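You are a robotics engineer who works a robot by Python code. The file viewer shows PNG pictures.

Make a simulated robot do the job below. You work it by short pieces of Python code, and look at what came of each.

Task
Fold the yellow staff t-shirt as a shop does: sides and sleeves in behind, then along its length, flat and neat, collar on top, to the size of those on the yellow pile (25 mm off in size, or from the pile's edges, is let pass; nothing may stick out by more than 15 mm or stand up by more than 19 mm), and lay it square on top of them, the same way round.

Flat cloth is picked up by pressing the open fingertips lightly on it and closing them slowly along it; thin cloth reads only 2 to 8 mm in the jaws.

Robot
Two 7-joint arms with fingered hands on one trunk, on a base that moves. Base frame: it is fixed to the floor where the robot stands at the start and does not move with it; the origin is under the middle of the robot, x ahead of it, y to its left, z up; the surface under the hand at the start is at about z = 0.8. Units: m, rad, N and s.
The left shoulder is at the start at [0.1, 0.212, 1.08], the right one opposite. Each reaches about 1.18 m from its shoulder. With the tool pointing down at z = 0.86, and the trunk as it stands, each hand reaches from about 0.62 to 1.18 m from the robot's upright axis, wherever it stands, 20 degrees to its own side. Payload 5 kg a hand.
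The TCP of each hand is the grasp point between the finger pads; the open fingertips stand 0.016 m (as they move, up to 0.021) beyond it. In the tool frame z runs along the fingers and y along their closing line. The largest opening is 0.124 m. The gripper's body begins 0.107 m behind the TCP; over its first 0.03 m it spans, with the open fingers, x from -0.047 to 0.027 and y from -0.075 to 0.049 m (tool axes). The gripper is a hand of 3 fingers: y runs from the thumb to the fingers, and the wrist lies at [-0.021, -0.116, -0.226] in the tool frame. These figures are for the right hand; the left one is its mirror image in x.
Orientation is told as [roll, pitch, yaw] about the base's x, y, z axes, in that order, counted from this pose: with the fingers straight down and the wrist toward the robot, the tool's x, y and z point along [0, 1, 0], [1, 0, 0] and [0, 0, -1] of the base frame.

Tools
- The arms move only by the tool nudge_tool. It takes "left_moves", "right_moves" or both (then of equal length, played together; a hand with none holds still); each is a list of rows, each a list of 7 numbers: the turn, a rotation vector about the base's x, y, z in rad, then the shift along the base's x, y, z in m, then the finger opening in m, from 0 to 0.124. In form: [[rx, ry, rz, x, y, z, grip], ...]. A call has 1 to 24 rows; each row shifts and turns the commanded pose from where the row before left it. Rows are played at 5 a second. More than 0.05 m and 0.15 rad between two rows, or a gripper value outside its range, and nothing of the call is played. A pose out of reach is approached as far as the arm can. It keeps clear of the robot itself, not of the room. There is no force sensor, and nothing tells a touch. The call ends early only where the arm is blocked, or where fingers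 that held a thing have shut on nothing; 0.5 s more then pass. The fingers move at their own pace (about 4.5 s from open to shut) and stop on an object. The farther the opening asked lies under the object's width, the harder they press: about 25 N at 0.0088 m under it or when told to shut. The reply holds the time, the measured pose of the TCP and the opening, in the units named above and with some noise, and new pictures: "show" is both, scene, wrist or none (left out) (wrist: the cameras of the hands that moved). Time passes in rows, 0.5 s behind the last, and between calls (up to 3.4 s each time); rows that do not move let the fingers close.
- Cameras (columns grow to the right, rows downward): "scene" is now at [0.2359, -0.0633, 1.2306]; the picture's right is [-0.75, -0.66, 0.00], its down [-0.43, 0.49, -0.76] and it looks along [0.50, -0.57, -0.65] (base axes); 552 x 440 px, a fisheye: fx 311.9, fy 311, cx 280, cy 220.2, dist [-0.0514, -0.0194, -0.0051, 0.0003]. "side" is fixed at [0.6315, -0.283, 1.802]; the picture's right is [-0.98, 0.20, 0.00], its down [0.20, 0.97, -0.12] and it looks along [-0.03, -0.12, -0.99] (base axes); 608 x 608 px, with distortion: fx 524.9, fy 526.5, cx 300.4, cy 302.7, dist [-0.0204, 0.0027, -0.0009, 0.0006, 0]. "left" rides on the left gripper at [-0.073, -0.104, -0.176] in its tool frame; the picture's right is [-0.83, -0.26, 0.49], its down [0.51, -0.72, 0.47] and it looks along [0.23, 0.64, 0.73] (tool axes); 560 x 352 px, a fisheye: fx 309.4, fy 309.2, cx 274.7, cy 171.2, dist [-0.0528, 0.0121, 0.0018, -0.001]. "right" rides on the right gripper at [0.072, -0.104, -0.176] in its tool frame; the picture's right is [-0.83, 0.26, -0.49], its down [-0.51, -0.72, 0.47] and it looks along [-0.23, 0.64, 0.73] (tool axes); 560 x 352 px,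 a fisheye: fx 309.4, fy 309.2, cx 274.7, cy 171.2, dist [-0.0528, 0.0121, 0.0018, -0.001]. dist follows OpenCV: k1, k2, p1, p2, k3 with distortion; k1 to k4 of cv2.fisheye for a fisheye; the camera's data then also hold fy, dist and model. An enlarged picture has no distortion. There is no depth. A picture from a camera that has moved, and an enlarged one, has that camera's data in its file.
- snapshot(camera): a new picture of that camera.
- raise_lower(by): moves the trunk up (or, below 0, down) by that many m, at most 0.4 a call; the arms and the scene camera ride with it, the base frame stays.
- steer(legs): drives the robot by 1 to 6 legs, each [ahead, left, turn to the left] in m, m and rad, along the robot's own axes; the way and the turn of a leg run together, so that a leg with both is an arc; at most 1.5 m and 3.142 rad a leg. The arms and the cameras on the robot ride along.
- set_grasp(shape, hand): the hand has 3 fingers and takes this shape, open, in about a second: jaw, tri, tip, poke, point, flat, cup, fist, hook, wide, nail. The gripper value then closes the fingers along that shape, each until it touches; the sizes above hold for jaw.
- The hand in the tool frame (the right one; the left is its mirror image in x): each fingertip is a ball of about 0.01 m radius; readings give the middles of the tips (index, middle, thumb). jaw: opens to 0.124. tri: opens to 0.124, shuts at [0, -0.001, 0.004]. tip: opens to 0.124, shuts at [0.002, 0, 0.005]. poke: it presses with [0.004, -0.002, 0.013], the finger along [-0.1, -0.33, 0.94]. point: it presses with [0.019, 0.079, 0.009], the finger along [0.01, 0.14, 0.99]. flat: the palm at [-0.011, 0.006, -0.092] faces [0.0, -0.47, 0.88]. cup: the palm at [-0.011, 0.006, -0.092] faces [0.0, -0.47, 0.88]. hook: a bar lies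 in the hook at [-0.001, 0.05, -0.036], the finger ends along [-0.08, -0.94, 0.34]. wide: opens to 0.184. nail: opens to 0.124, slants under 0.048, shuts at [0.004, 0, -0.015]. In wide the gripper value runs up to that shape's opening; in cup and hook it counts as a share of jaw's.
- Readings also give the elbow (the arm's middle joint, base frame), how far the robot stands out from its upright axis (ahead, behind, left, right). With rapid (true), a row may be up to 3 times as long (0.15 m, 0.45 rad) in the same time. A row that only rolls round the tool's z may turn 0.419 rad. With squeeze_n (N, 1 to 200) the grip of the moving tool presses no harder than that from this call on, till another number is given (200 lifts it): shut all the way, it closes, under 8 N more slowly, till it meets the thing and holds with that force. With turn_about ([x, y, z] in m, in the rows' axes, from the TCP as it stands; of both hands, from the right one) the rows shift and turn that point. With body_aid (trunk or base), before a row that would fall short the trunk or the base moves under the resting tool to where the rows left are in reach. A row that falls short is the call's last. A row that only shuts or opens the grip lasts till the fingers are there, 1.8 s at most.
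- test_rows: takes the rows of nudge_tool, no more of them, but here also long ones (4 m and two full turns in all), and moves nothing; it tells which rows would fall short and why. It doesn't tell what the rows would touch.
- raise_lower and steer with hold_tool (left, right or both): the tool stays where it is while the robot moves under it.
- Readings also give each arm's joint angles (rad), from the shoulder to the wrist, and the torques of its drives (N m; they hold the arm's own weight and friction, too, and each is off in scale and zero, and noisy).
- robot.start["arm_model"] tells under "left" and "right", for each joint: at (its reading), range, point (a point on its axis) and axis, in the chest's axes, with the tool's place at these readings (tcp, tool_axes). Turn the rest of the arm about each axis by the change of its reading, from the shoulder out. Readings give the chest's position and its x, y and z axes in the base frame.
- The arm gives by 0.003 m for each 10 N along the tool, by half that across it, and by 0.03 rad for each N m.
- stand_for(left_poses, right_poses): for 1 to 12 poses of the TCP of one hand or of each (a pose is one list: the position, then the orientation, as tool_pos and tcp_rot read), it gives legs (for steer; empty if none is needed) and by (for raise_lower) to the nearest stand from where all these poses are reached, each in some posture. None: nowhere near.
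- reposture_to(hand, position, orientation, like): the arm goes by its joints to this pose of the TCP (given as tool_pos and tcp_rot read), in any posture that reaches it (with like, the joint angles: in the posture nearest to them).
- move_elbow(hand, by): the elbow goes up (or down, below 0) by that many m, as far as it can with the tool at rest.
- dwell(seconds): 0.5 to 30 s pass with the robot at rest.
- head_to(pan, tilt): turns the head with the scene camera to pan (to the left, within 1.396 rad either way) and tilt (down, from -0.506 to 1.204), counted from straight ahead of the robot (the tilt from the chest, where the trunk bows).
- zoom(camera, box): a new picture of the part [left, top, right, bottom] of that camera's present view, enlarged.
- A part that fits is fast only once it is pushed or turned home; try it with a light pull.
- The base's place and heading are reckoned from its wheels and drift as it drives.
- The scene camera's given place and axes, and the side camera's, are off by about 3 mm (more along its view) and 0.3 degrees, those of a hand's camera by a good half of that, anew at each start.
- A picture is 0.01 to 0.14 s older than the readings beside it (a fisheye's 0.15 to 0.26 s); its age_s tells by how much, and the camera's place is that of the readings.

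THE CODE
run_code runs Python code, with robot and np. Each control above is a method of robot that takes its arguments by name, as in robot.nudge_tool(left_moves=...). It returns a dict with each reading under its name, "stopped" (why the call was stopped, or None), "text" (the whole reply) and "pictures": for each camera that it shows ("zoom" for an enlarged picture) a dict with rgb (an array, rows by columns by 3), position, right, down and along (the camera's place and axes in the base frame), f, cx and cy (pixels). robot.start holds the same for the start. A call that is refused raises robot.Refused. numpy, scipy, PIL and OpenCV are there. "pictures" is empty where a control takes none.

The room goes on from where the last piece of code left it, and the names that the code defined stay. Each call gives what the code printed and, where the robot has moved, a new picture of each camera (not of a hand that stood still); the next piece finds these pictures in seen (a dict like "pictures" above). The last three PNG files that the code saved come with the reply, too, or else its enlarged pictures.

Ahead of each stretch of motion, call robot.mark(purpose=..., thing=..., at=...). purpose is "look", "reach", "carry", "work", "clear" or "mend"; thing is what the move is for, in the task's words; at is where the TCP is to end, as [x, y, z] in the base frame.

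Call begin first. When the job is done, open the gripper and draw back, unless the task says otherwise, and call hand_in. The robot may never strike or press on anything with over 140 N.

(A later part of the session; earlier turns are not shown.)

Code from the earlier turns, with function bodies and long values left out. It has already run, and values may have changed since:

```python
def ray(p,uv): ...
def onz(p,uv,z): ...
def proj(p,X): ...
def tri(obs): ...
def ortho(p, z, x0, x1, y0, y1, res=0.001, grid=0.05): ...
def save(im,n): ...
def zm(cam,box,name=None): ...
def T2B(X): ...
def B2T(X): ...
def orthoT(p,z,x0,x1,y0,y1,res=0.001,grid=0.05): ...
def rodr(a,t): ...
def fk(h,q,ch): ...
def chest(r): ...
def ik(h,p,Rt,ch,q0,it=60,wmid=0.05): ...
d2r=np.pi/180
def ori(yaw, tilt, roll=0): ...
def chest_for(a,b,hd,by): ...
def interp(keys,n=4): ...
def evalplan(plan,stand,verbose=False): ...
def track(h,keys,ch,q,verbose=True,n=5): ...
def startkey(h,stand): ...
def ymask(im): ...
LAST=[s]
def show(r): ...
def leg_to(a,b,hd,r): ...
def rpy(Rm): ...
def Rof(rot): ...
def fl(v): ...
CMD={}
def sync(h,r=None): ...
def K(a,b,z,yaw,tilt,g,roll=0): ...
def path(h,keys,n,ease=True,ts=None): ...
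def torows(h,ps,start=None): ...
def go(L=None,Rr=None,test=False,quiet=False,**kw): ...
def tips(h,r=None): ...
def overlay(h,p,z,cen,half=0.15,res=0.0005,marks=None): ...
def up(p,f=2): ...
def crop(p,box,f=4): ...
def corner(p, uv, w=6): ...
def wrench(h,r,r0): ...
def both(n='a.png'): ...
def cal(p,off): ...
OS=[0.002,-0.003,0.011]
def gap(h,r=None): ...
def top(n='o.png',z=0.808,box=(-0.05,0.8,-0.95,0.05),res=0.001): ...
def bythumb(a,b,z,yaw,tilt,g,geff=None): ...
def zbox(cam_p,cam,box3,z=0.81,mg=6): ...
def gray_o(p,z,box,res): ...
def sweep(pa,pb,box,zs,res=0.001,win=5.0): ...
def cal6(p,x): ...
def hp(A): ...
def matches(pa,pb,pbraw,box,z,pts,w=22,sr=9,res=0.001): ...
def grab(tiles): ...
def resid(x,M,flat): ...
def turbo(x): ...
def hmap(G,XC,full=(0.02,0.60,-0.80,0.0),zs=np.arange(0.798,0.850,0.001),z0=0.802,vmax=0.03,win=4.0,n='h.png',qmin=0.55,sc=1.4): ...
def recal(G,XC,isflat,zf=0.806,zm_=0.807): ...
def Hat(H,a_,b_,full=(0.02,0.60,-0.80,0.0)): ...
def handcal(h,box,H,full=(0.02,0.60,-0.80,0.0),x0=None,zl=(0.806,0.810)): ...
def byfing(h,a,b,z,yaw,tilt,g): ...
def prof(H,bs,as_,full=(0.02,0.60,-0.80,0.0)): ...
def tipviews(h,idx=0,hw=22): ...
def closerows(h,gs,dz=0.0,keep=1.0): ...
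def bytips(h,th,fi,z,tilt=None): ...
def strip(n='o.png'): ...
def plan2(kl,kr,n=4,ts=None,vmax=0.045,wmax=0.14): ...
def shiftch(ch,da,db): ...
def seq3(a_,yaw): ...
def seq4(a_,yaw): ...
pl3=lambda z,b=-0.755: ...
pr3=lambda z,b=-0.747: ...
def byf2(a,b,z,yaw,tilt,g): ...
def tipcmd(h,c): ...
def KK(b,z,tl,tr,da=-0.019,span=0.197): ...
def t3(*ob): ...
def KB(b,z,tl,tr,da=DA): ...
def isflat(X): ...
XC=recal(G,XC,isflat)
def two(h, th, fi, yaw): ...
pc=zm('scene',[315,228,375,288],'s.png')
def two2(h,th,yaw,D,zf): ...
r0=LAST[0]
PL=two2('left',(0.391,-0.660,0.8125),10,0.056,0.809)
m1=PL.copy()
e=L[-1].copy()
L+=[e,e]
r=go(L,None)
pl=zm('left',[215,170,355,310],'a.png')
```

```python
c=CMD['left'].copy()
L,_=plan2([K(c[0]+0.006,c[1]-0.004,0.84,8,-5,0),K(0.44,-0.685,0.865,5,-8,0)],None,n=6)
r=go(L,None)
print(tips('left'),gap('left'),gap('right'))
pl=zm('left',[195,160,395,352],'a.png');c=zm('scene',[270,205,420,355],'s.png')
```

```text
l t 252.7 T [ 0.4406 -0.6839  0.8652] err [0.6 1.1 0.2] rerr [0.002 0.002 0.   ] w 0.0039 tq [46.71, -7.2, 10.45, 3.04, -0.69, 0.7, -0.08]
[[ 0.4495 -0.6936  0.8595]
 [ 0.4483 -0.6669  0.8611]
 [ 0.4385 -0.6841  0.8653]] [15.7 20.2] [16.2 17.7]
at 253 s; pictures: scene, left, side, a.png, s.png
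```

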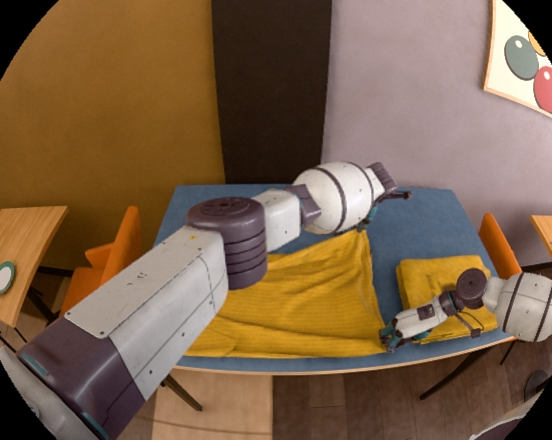

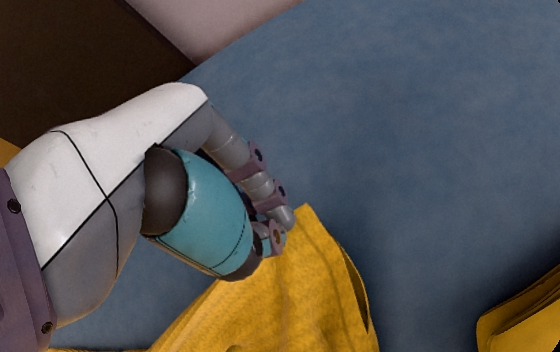

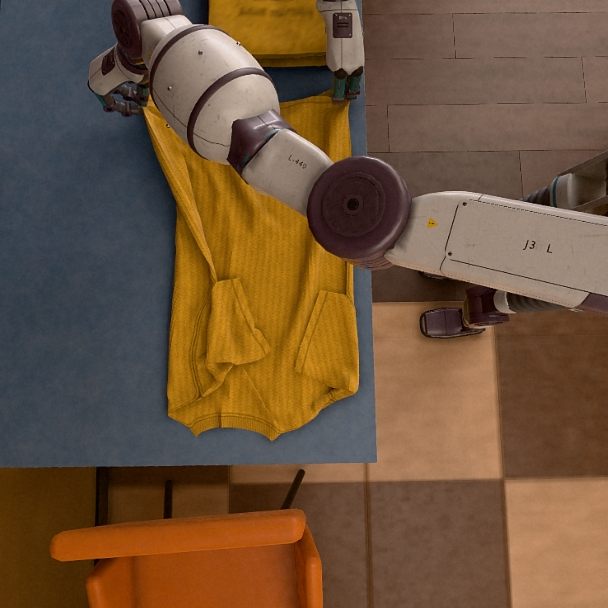

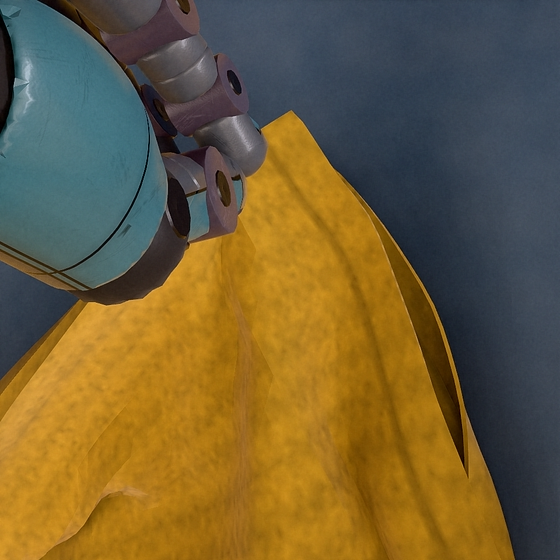

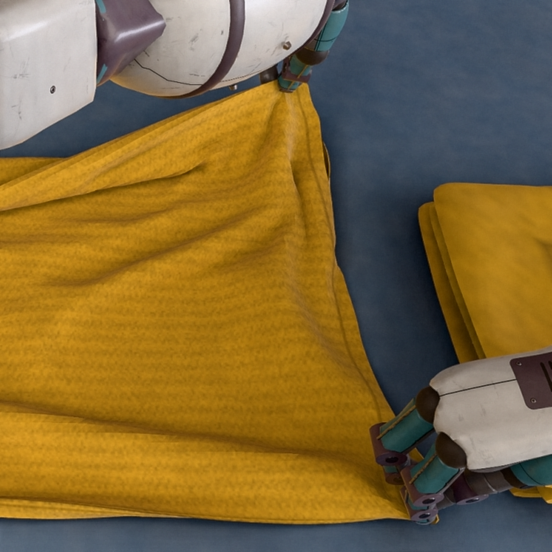

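```python
L,Rr=plan2([K(0.448,-0.705,0.895,3,-10,0)],[K(0.016,-0.724,0.880,90,8,0)],n=6)
t=go(L,Rr,test=True)
if 'every row' in t['text']:
    r=go(L,Rr)
    print(gap('left'),gap('right'))
    pl=zm('left',[195,160,395,352],'a.png');c=zm('scene',[240,195,430,385],'s.png');pr=zm('right',[200,150,440,352],'b.png')
```

```text
left 6 max step [0.009 0.013]
right 6 max step [0.017 0.009]
every row is in reach
left fingertips at the last pose, as now bent (base frame): [[0.838, -0.872, 0.89], [0.843, -0.846, 0.89], [0.83, -0.86, 0.895]]
right fingertips at the last pose, as now bent (base frame): [[0.395, -0.788, 0.876], [0.419, -0.794, 0.877], [0.404, -0.801, 0.878]]
l t 254.5 T [ 0.4484 -0.7047  0.8947] err [ 0.4  0.3 -0.3] rerr [ 0.004 -0.     0.002] w 0.0039 tq [47.66, -7.17, 8.75, 3.08, -0.66, 0.83, -0.07]
r t 254.5 T [ 0.0154 -0.7232  0.8793] err [-0.6  0.8 -0.7] rerr [ 0.003  0.003 -0.   ] w 0.002 tq [14.34, 24.7, 15.61, 6.92, 1.43, 0.07, -0.09]
[15.7 20.2] [16.2 17.7]
at 255 s; pictures: scene, right, left, side, a.png, s.png, b.png
```

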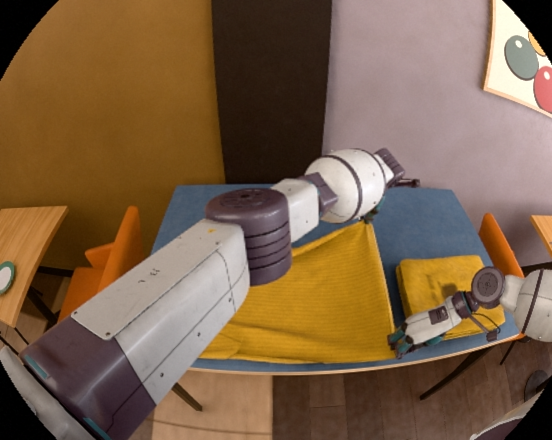

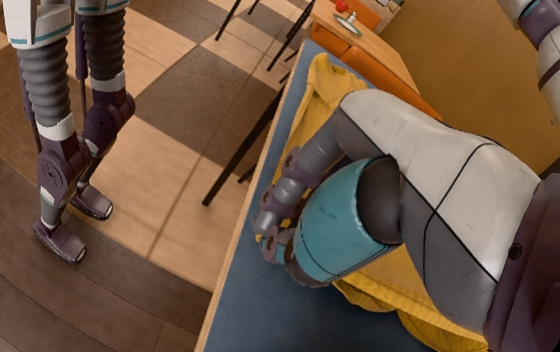

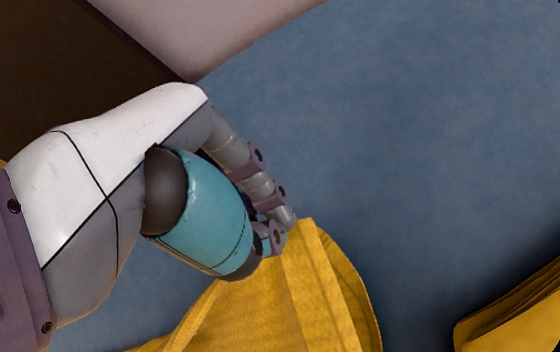

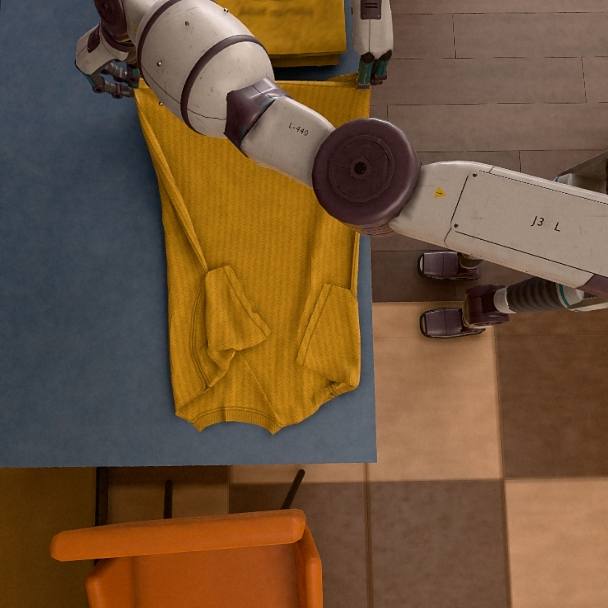

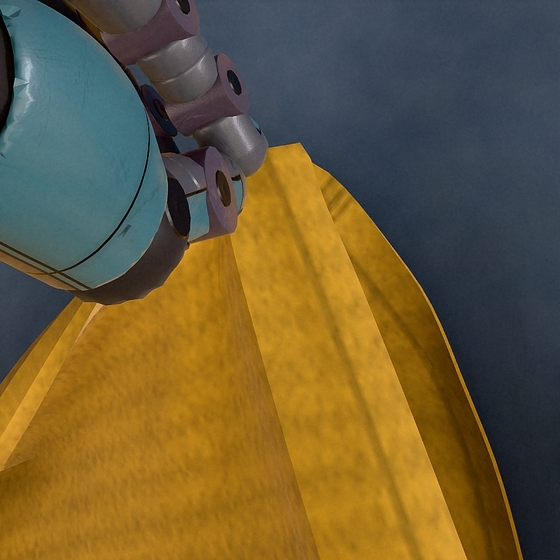

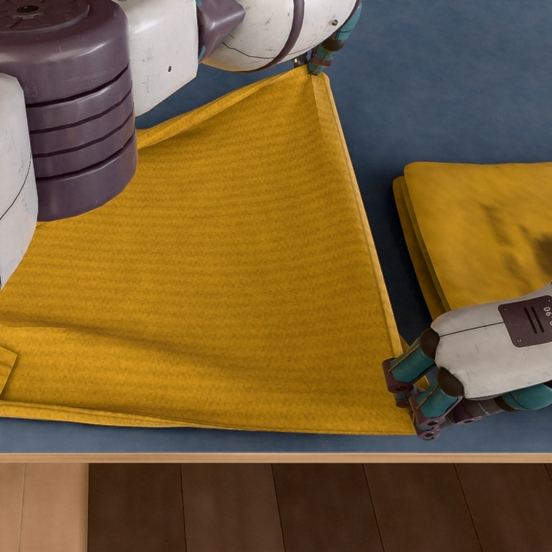

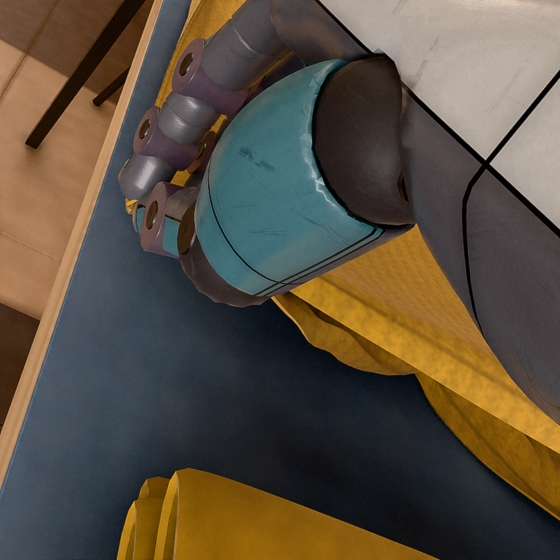

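```python
kl=[K(0.432,-0.700,0.918,2,-6,0),K(0.39,-0.700,0.925,0,0,0),K(0.325,-0.716,0.892,0,8,0),K(0.272,-0.728,0.842,0,14,0)]
q=K(0.018,-0.726,0.823,90,8,0)
kr=[K(0.017,-0.725,0.835,90,8,0),q,q,q]
L,Rr=plan2(kl,kr,n=14,ts=[0,0.25,0.45,0.73,1])
t=go(L,Rr,test=True)
if 'every row' in t['text']:
    robot.mark(purpose='mend',thing='yellow staff t-shirt: fold the far side in again at the hem',at=list(T2B(kl[-1][:3])))
    r=go(L,Rr)
    print(gap('left'),gap('right'))
    pl=zm('left',[180,100,432,352],'a.png');c=zm('scene',[220,195,420,385],'s.png')
```

```text
left 14 max step [0.024 0.051]
right 14 max step [0.016 0.   ]
every row is in reach
left fingertips at the last pose, as now bent (base frame): [[0.662, -0.862, 0.84], [0.667, -0.836, 0.841], [0.653, -0.85, 0.842]]
right fingertips at the last pose, as now bent (base frame): [[0.397, -0.79, 0.819], [0.421, -0.796, 0.82], [0.405, -0.804, 0.821]]
l t 258.1 T [ 0.2728 -0.7278  0.842 ] err [0.8 0.2 0. ] rerr [0.002 0.003 0.001] w 0.0039 tq [36.26, -11.29, 15.39, 6.28, -1.29, 0.28, -0.04]
r t 258.1 T [ 0.0175 -0.7255  0.8222] err [-0.5  0.5 -0.8] rerr [ 0.002  0.003 -0.   ] w 0.002 tq [14.75, 24.34, 15.31, 7.1, 1.32, 0.13, -0.09]
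[15.7 20.2] [16.2 17.7]
at 258 s; pictures: scene, right, left, side, a.png, s.png
```

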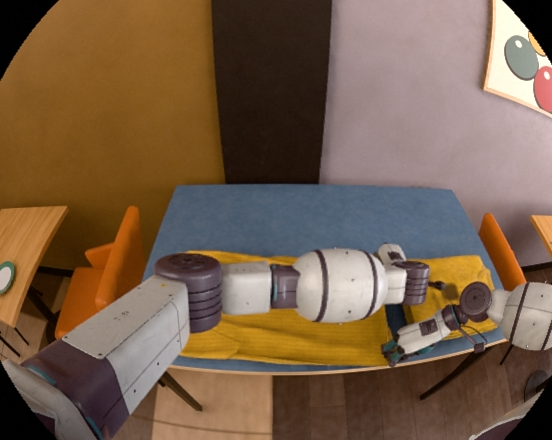

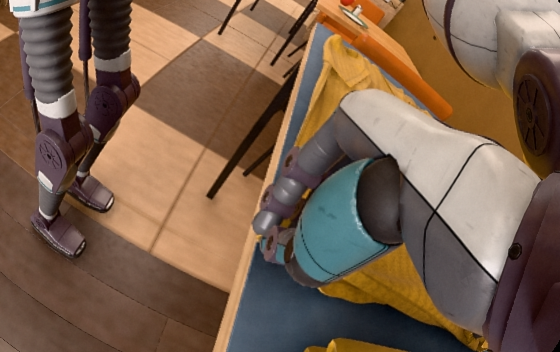

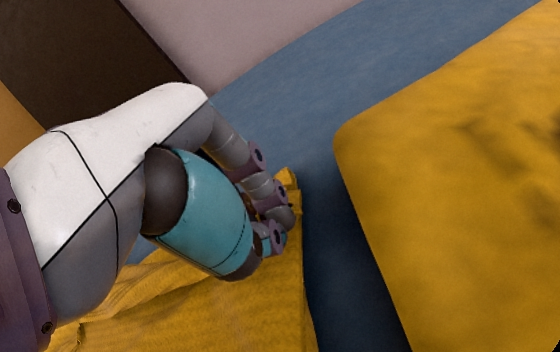

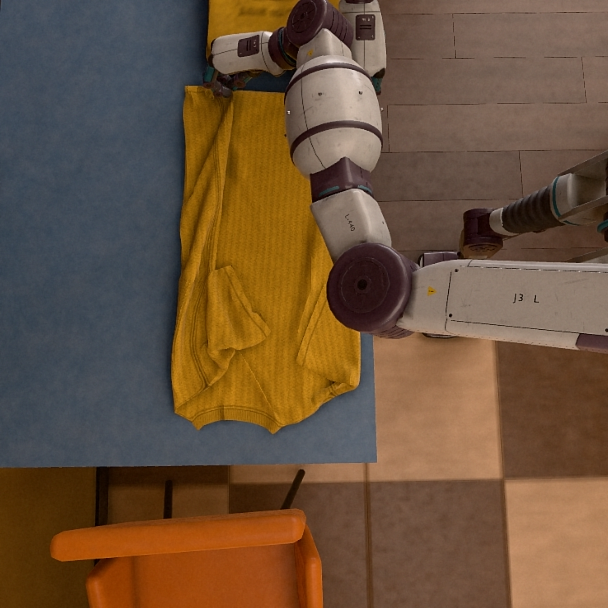

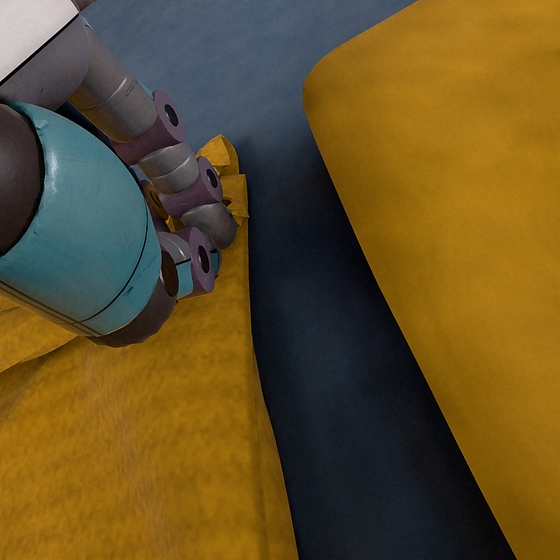

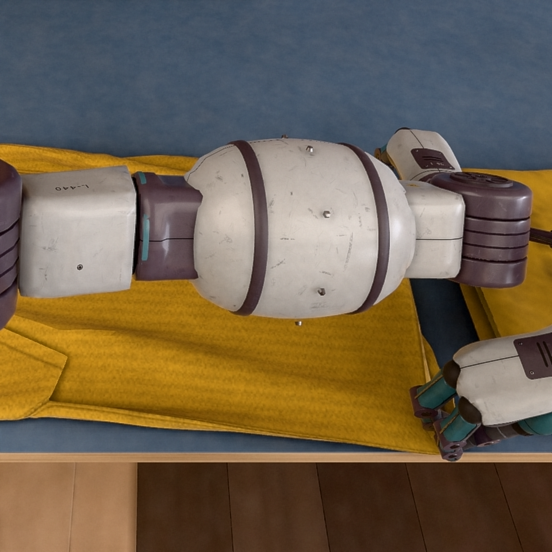

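```python
def view(n='o.png',z=0.812,box=(-0.03,0.45,-0.82,-0.02),res=0.0007):
    sS=robot.snapshot(camera='side')['pictures']['side'];ims=[]
    a0,a1,b0,b1=box;mid=(b0+b1)/2
    for bb in((mid,b1),(b0,mid)):
        p=cal(zbox(sS,'side',(a0,a1,*bb)),OS);ims.append(orthoT(p,z,a0,a1,*bb,res))
    m=min(i.shape[0] for i in ims);save(np.hstack([i[:m] for i in ims]),n)
view()
```

```text
at 258 s; pictures: o.png
```

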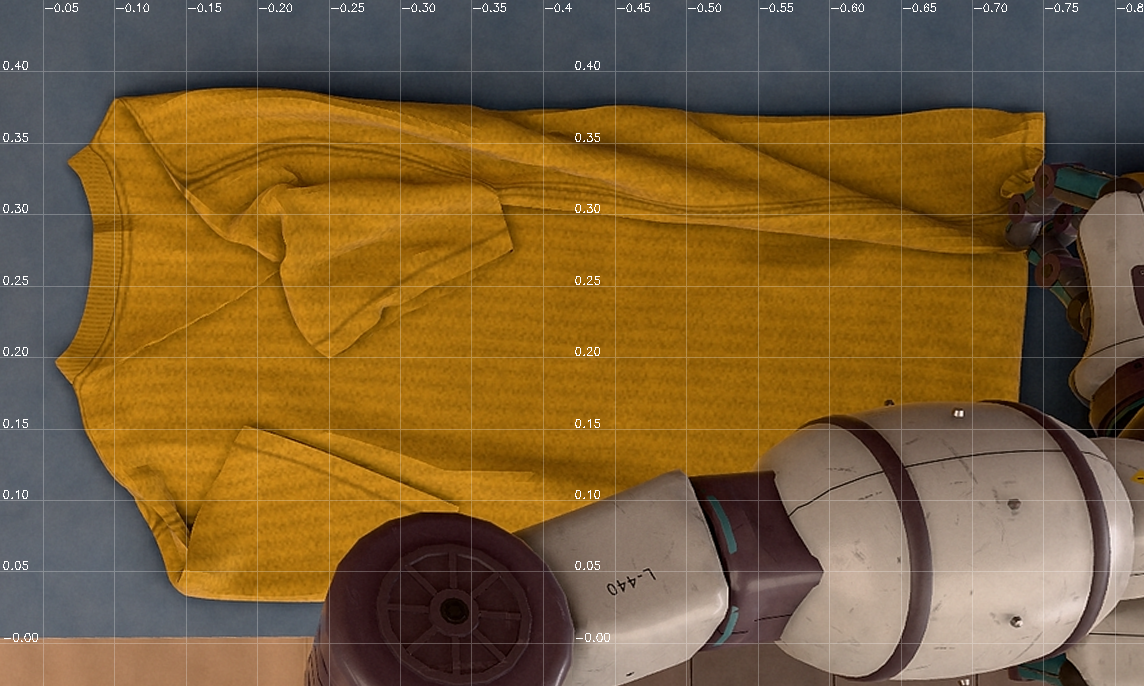

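```python
l=K(0.245,-0.731,0.836,0,16,0)
L,_=plan2([l],None,n=4);L=list(L)
th,fi=tipcmd('left',l)
for i,g_ in enumerate([0.006,0.012,0.018,0.024,0.030]):
    f=(i+1)/5;L.append(byf2(fi[0]-0.002*f,fi[1],fi[2]+0.008*f,0,16,g_))
e=L[-1]
CMD0=CMD['left'].copy();CMD['left']=e.copy()
L2,_=plan2([K(e[0]-0.008,e[1]+0.004,e[2]+0.03,0,14,0.035),K(0.225,-0.66,0.905,0,8,0.04),K(0.21,-0.45,0.92,0,2,0.04)],None,n=9)
CMD['left']=CMD0
L=L+list(L2)
t=go(L,None,test=True)
if 'every row' in t['text']:
    r=go(L,None)
    view()
    pl=zm('left',[180,100,432,352],'a.png');c=zm('scene',[260,215,420,375],'s.png')
```

```text
left 19 max step [0.044 0.057]
left hand would fall short: row 10 (row 10: the arm would meet the other arm; short by 0.012 m and 0.017 rad; another posture of the arm reaches the last pose; with body_aid the robot looks for a place from which the rows are in reach)
left fingertips at the last pose, as now bent (base frame): [[0.653, -0.577, 0.916], [0.659, -0.551, 0.917], [0.645, -0.565, 0.92]]
at 258 s; pictures: scene, side
```

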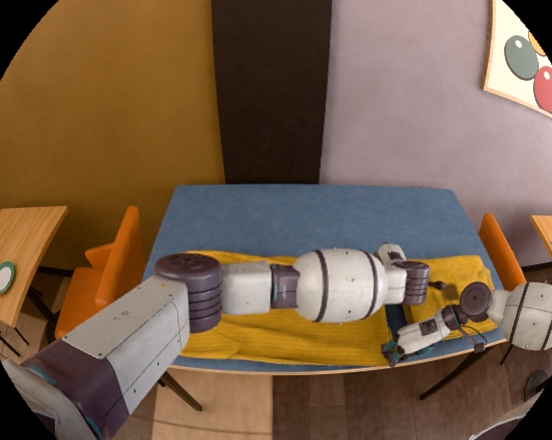

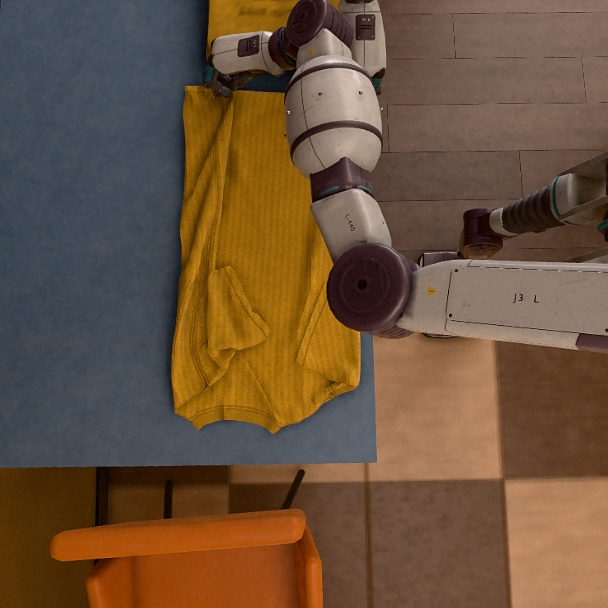

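```python
l=K(0.245,-0.731,0.836,-10,6,0)
L,_=plan2([l],None,n=4);L=list(L)
th,fi=tipcmd('left',l)
for i,g_ in enumerate([0.006,0.012,0.018,0.024,0.030]):
    f=(i+1)/5;L.append(byf2(fi[0]+0.002*f,fi[1],fi[2]+0.006*f,-10,6,g_))
e=L[-1]
CMD0=CMD['left'].copy();CMD['left']=e.copy()
L2,_=plan2([K(e[0]-0.004,e[1]+0.006,e[2]+0.03,-10,4,0.035),K(0.232,-0.65,0.905,-8,2,0.04),K(0.22,-0.48,0.92,0,0,0.04)],None,n=9)
CMD['left']=CMD0
L=L+list(L2)
t=go(L,None,test=True)
if 'every row' in t['text']:
    r=go(L,None)
    view()
    pl=zm('left',[180,100,432,352],'a.png');c=zm('scene',[260,215,420,375],'s.png')
```

```text
left 18 max step [0.044 0.079]
every row is in reach
left fingertips at the last pose, as now bent (base frame): [[0.657, -0.608, 0.916], [0.663, -0.583, 0.917], [0.649, -0.596, 0.92]]
l t 262.3 T [ 0.2205 -0.4792  0.92  ] err [ 0.5  0.8 -0. ] rerr [ 0.     0.005 -0.003] w 0.0378 tq [35.83, 0.62, 16.53, 5.66, -1.0, 0.22, -0.11]
at 262 s; pictures: scene, left, side, o.png, a.png, s.png
```

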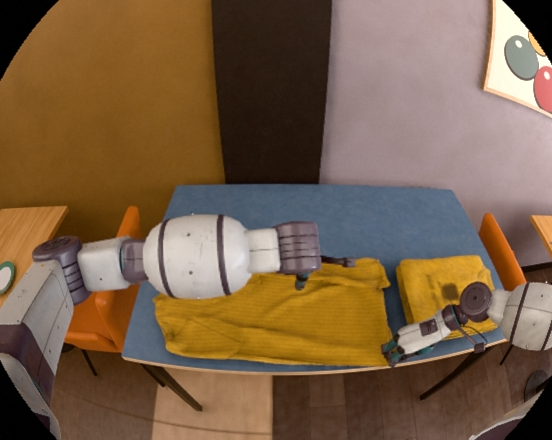

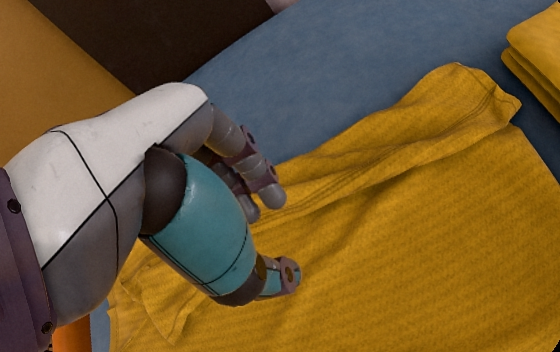

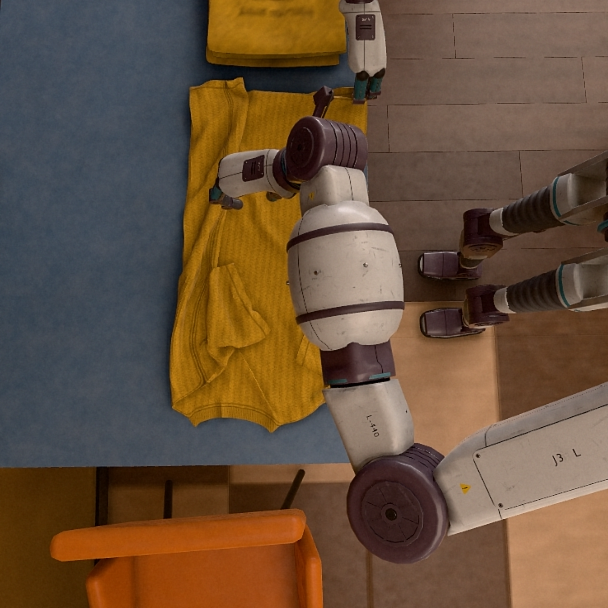

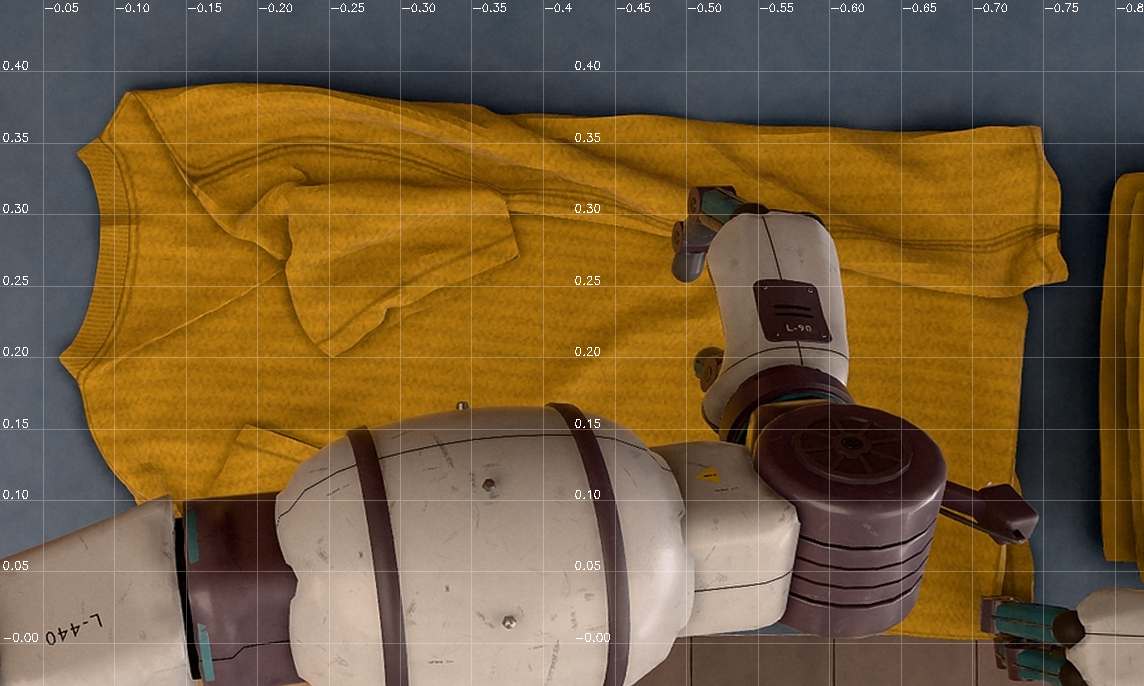

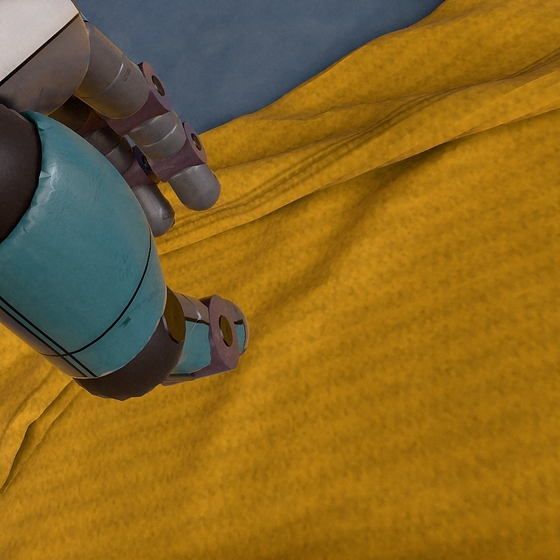

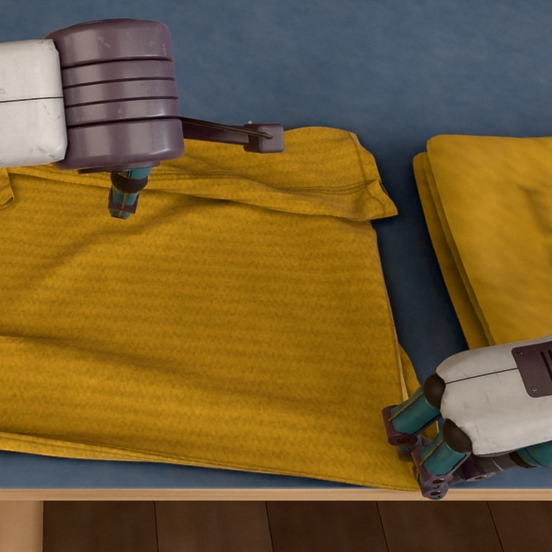

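```python
def line(h,th,fi):
    d=np.array(fi)-np.array(th);return two(h,th,fi,np.degrees(np.arctan2(d[1],d[0])))
PL=line('left',(0.221,-0.255,0.820),(0.288,-0.360,0.820));print(PL)
h1=PL.copy();h1[2]+=0.05
m=K(0.24,-0.38,0.905,-30,0,0.075)
L,_=plan2([m,h1],None,n=13)
t=go(L,None,test=True)
if 'every row' in t['text']:
    robot.mark(purpose='mend',thing='yellow staff t-shirt: stroke the far sleeve flat',at=list(T2B(PL[:3])))
    r=go(L,None)
    pl=zm('left',[190,110,432,352],'a.png')
    save(overlay('left',robot.snapshot(camera='left')['pictures']['left'],0.82,CMD['left'][:2],half=0.14,res=0.0004),'b.png')
    c=zm('scene',[165,235,285,355],'s.png')
```

```text
[  0.2543  -0.3072   0.824  -57.4582   0.92     0.       0.105 ]
left 13 max step [0.018 0.099]
every row is in reach
left fingertips at the last pose, as now bent (base frame): [[0.72, -0.464, 0.87], [0.743, -0.455, 0.87], [0.707, -0.405, 0.87]]
l t 265.4 T [ 0.2548 -0.3062  0.8743] err [0.4 1.  0.3] rerr [ 0.    -0.002 -0.002] w 0.1034 tq [34.48, 5.99, 18.43, 2.91, 0.32, 1.35, -0.02]
at 265 s; pictures: scene, left, side, a.png, b.png, s.png
```

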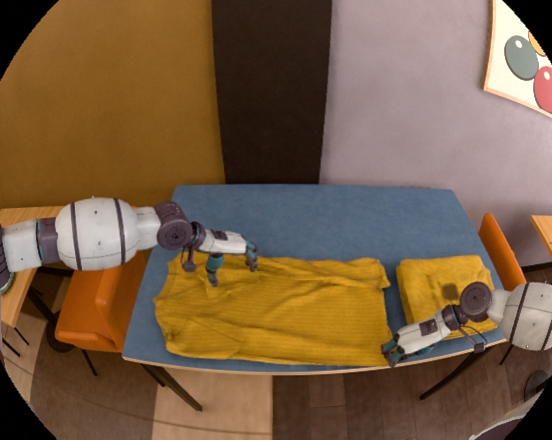

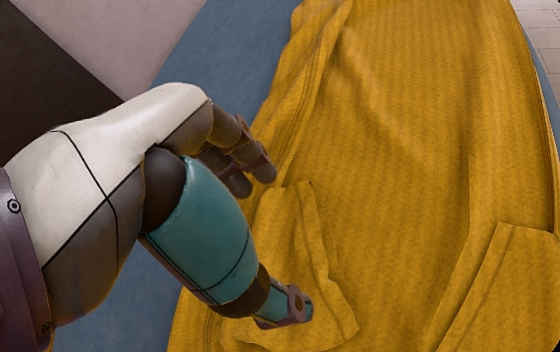

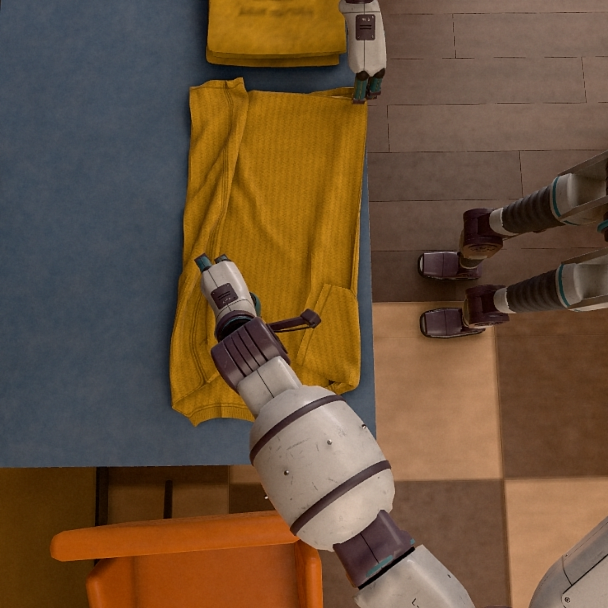

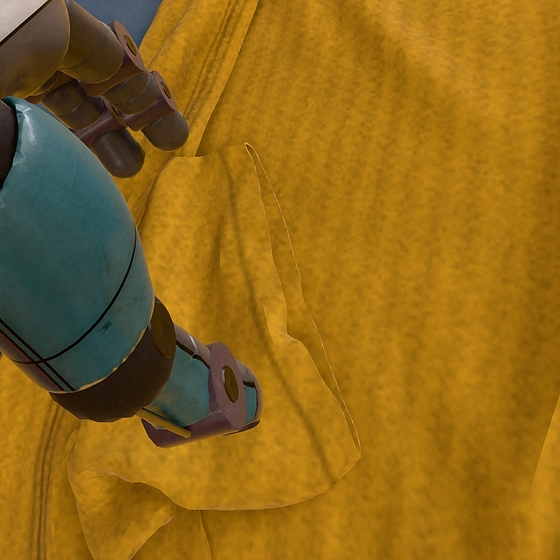

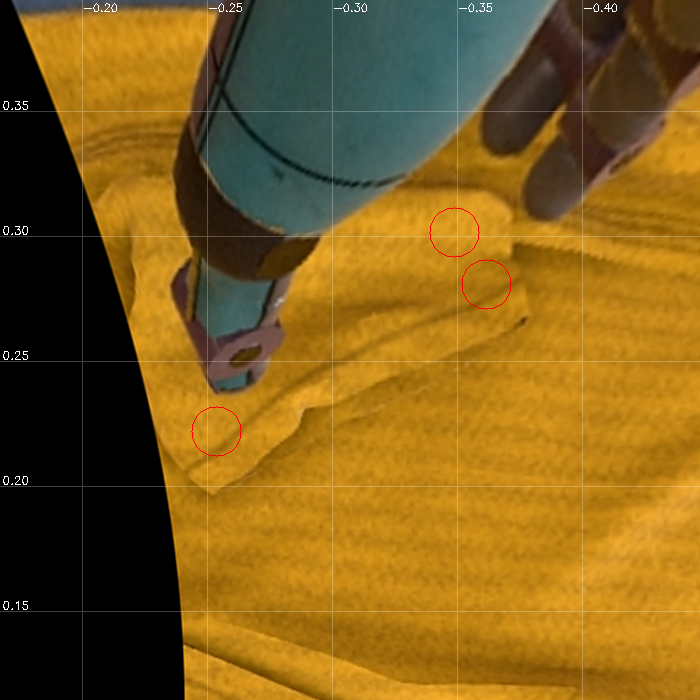

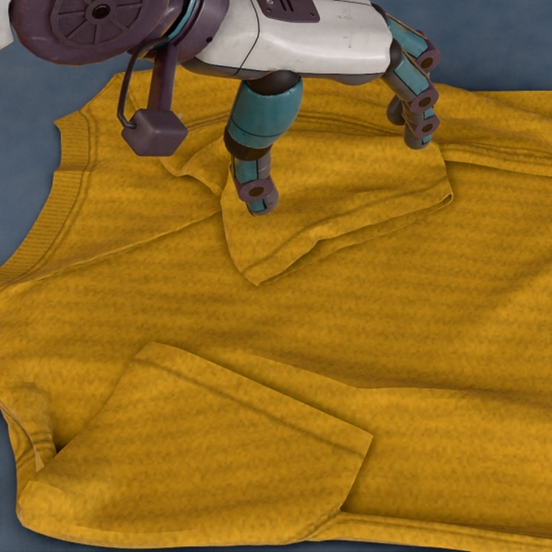

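```python
r0=LAST[0]
PL=line('left',(0.219,-0.254,0.8175),(0.287,-0.361,0.8175))
D1=line('left',(0.194,-0.255,0.8175),(0.265,-0.363,0.8175))
L,_=plan2([PL],None,n=5);L=list(L)
L+=[PL+(D1-PL)*f for f in(0.2,0.47,0.75,1.0)]
r=go(L,None)
print(tips('left'),wrench('left',r,r0))
pl=zm('left',[190,110,432,352],'a.png')
c=zm('scene',[165,235,285,355],'s.png')
```

```text
l t 267.8 T [ 0.2295 -0.3085  0.8216] err [0.2 0.2 0.1] rerr [-0.001 -0.002 -0.005] w 0.1108 tq [34.13, 7.01, 17.16, 3.97, 0.39, 1.22, -0.07]
[[ 0.2579 -0.3669  0.8178]
 [ 0.2778 -0.3538  0.8178]
 [ 0.1936 -0.2536  0.8164]] [ 2.1825 -1.1418 -1.1302]
at 268 s; pictures: scene, left, side, a.png, s.png
```

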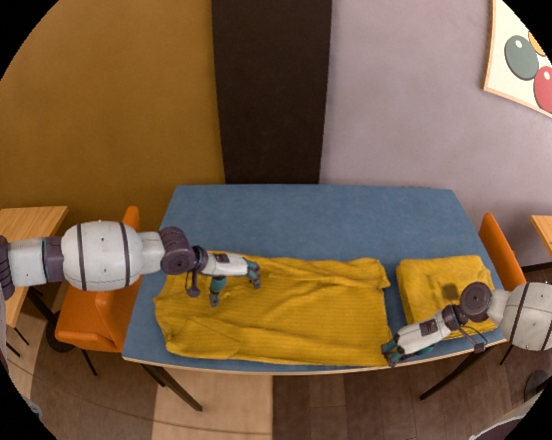

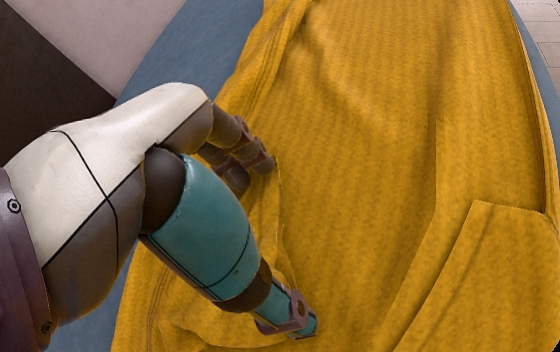

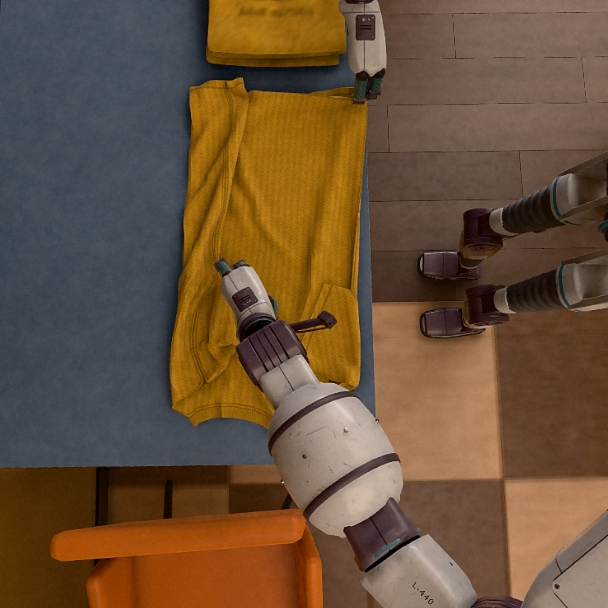

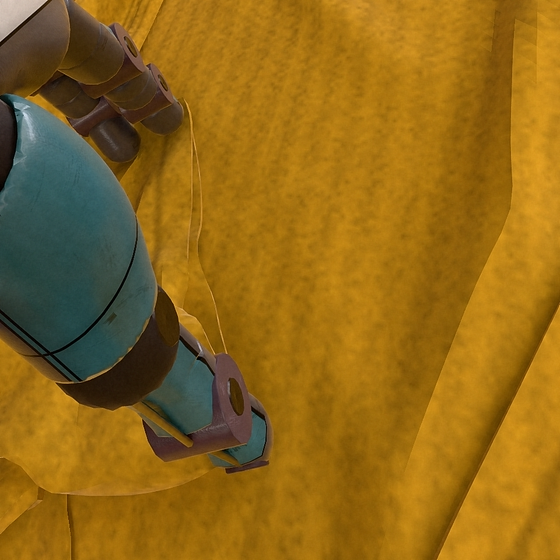

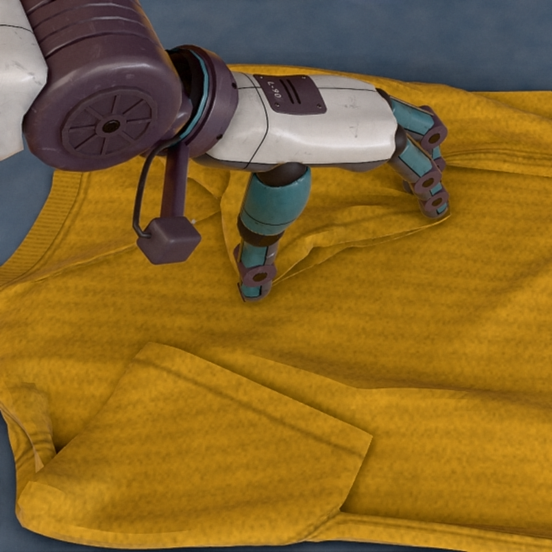

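```python
P1_=line('left',(0.213,-0.252,0.8128),(0.279,-0.360,0.8135))
up=(CMD['left']+P1_)/2;up[2]=0.836
u1=CMD['left'].copy();u1[2]=0.832;u1[0]+=0.002;u2=P1_.copy();u2[2]=0.830
L=[u1,up,u2,(u2+P1_)/2,P1_]
r=go(L,None)
print(tips('left'),wrench('left',r,r0))
pl=zm('left',[190,110,432,352],'a.png')
c=zm('scene',[165,235,285,355],'s.png')
```

```text
l t 269.1 T [ 0.2466 -0.3051  0.8191] err [0.8 0.6 2. ] rerr [ 0.005 -0.003 -0.003] w 0.1061 tq [31.6, 6.44, 15.67, 2.96, 0.28, 0.87, -0.05]
[[ 0.2722 -0.3634  0.8146]
 [ 0.2932 -0.3508  0.8163]
 [ 0.2129 -0.2495  0.8154]] [ 1.1014 -0.1505  3.7279]
at 269 s; pictures: scene, left, side, a.png, s.png
```

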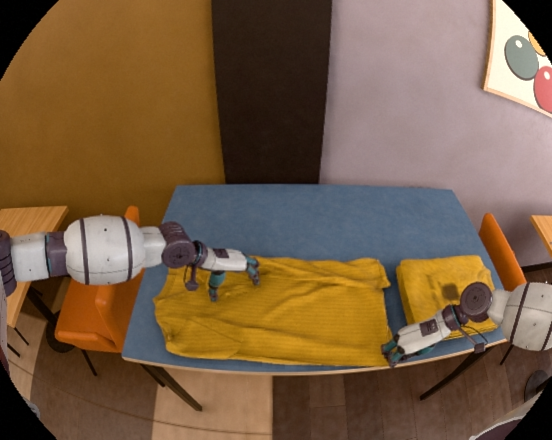

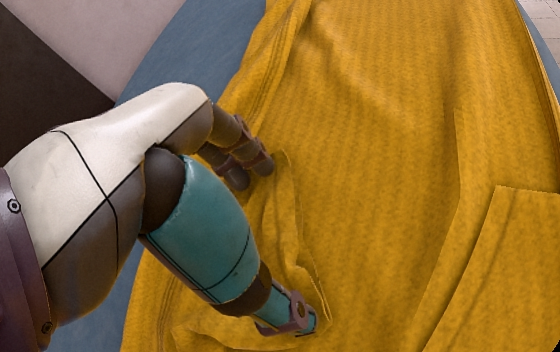

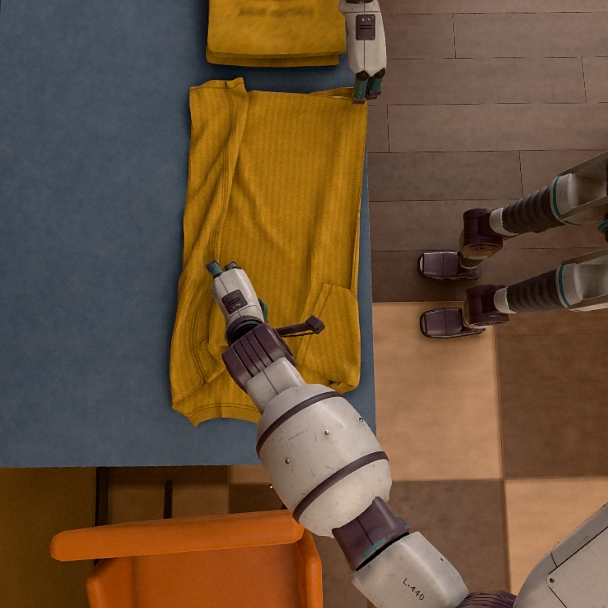

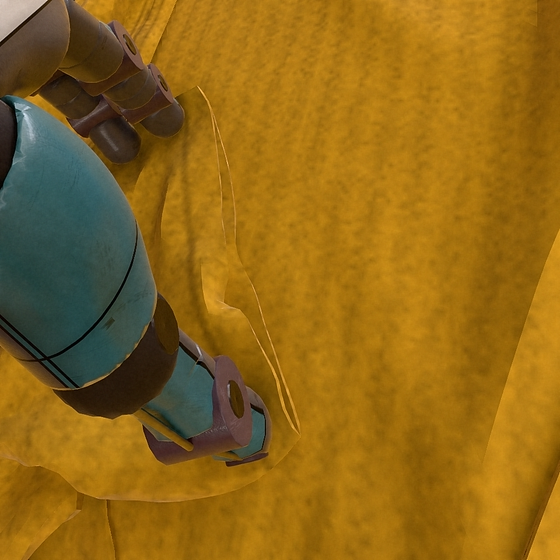

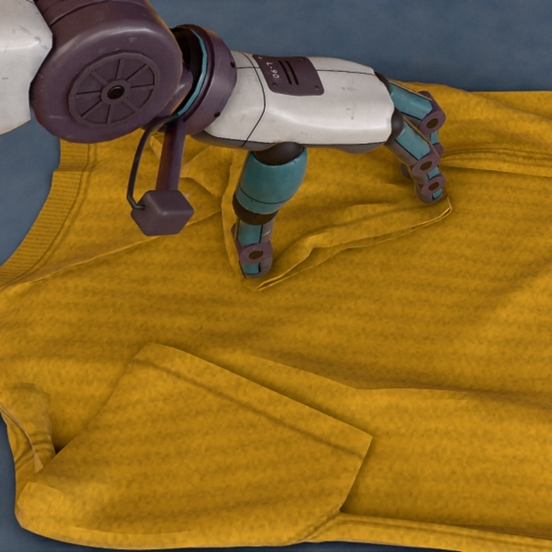

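```python
D1=line('left',(0.190,-0.253,0.8136),(0.258,-0.362,0.8142))
L=[P1_+(D1-P1_)*f for f in(0.2,0.47,0.75,1.0)]
r=go(L,None)
print(tips('left'),wrench('left',r,r0))
pl=zm('left',[190,110,432,352],'a.png')
c=zm('scene',[165,235,285,355],'s.png');view()
```

```text
l t 270.3 T [ 0.2251 -0.3067  0.819 ] err [1.3 0.5 1.1] rerr [ 0.005 -0.005 -0.004] w 0.1088 tq [31.03, 6.71, 15.29, 3.79, 0.58, 1.02, -0.06]
[[ 0.2516 -0.3653  0.8158]
 [ 0.2719 -0.3528  0.8151]
 [ 0.1903 -0.2508  0.8145]] [ 2.7024 -0.0585  2.9034]
at 270 s; pictures: scene, left, side, a.png, s.png, o.png
```

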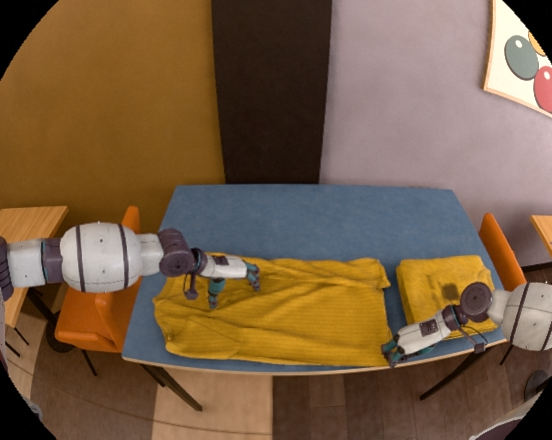

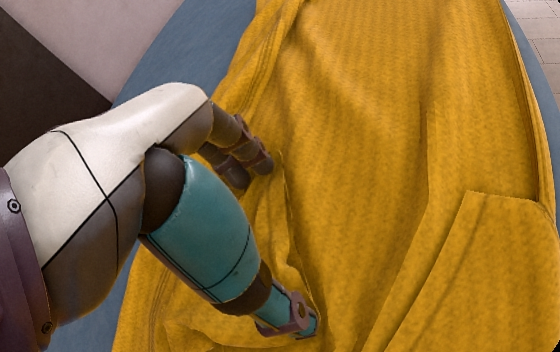

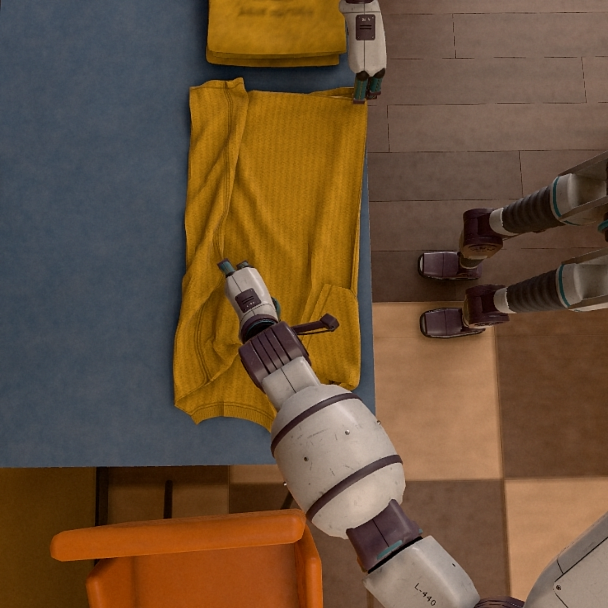

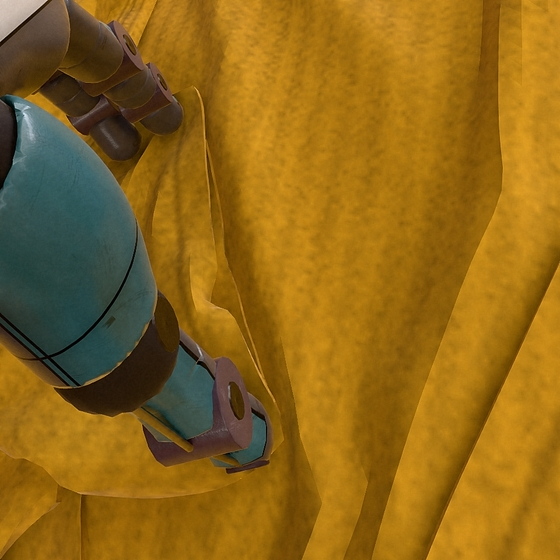

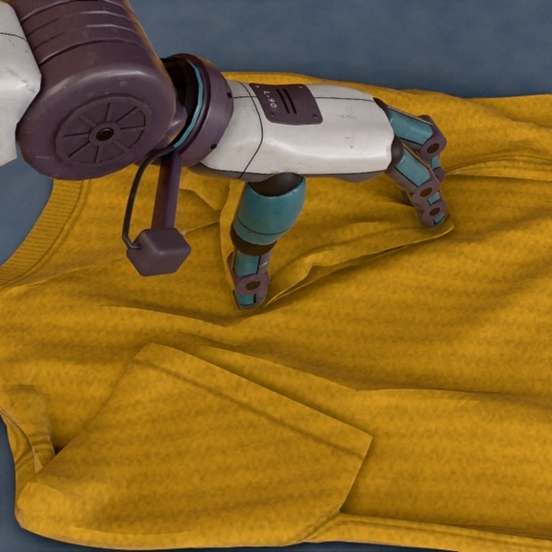

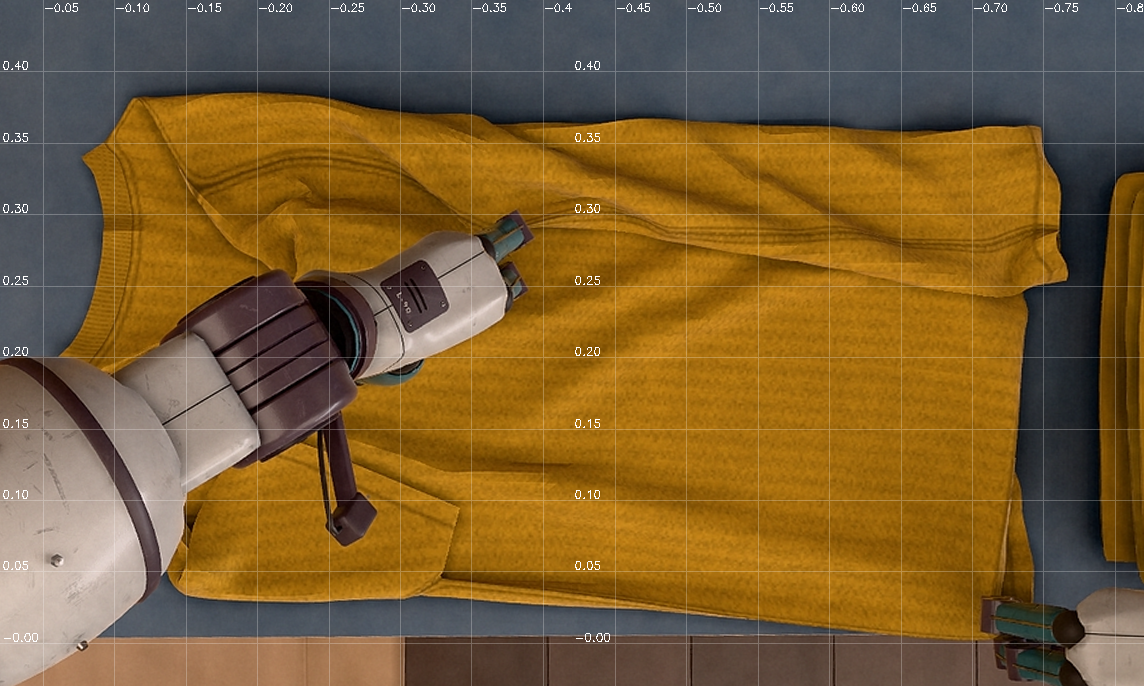

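```python
c=zm('scene',[360,318,425,383],'s.png');pr=zm('right',[235,200,375,340],'a.png');ps=zm('side',[315,60,395,140],'b.png')
```

```text
at 270 s; pictures: s.png, a.png, b.png
```

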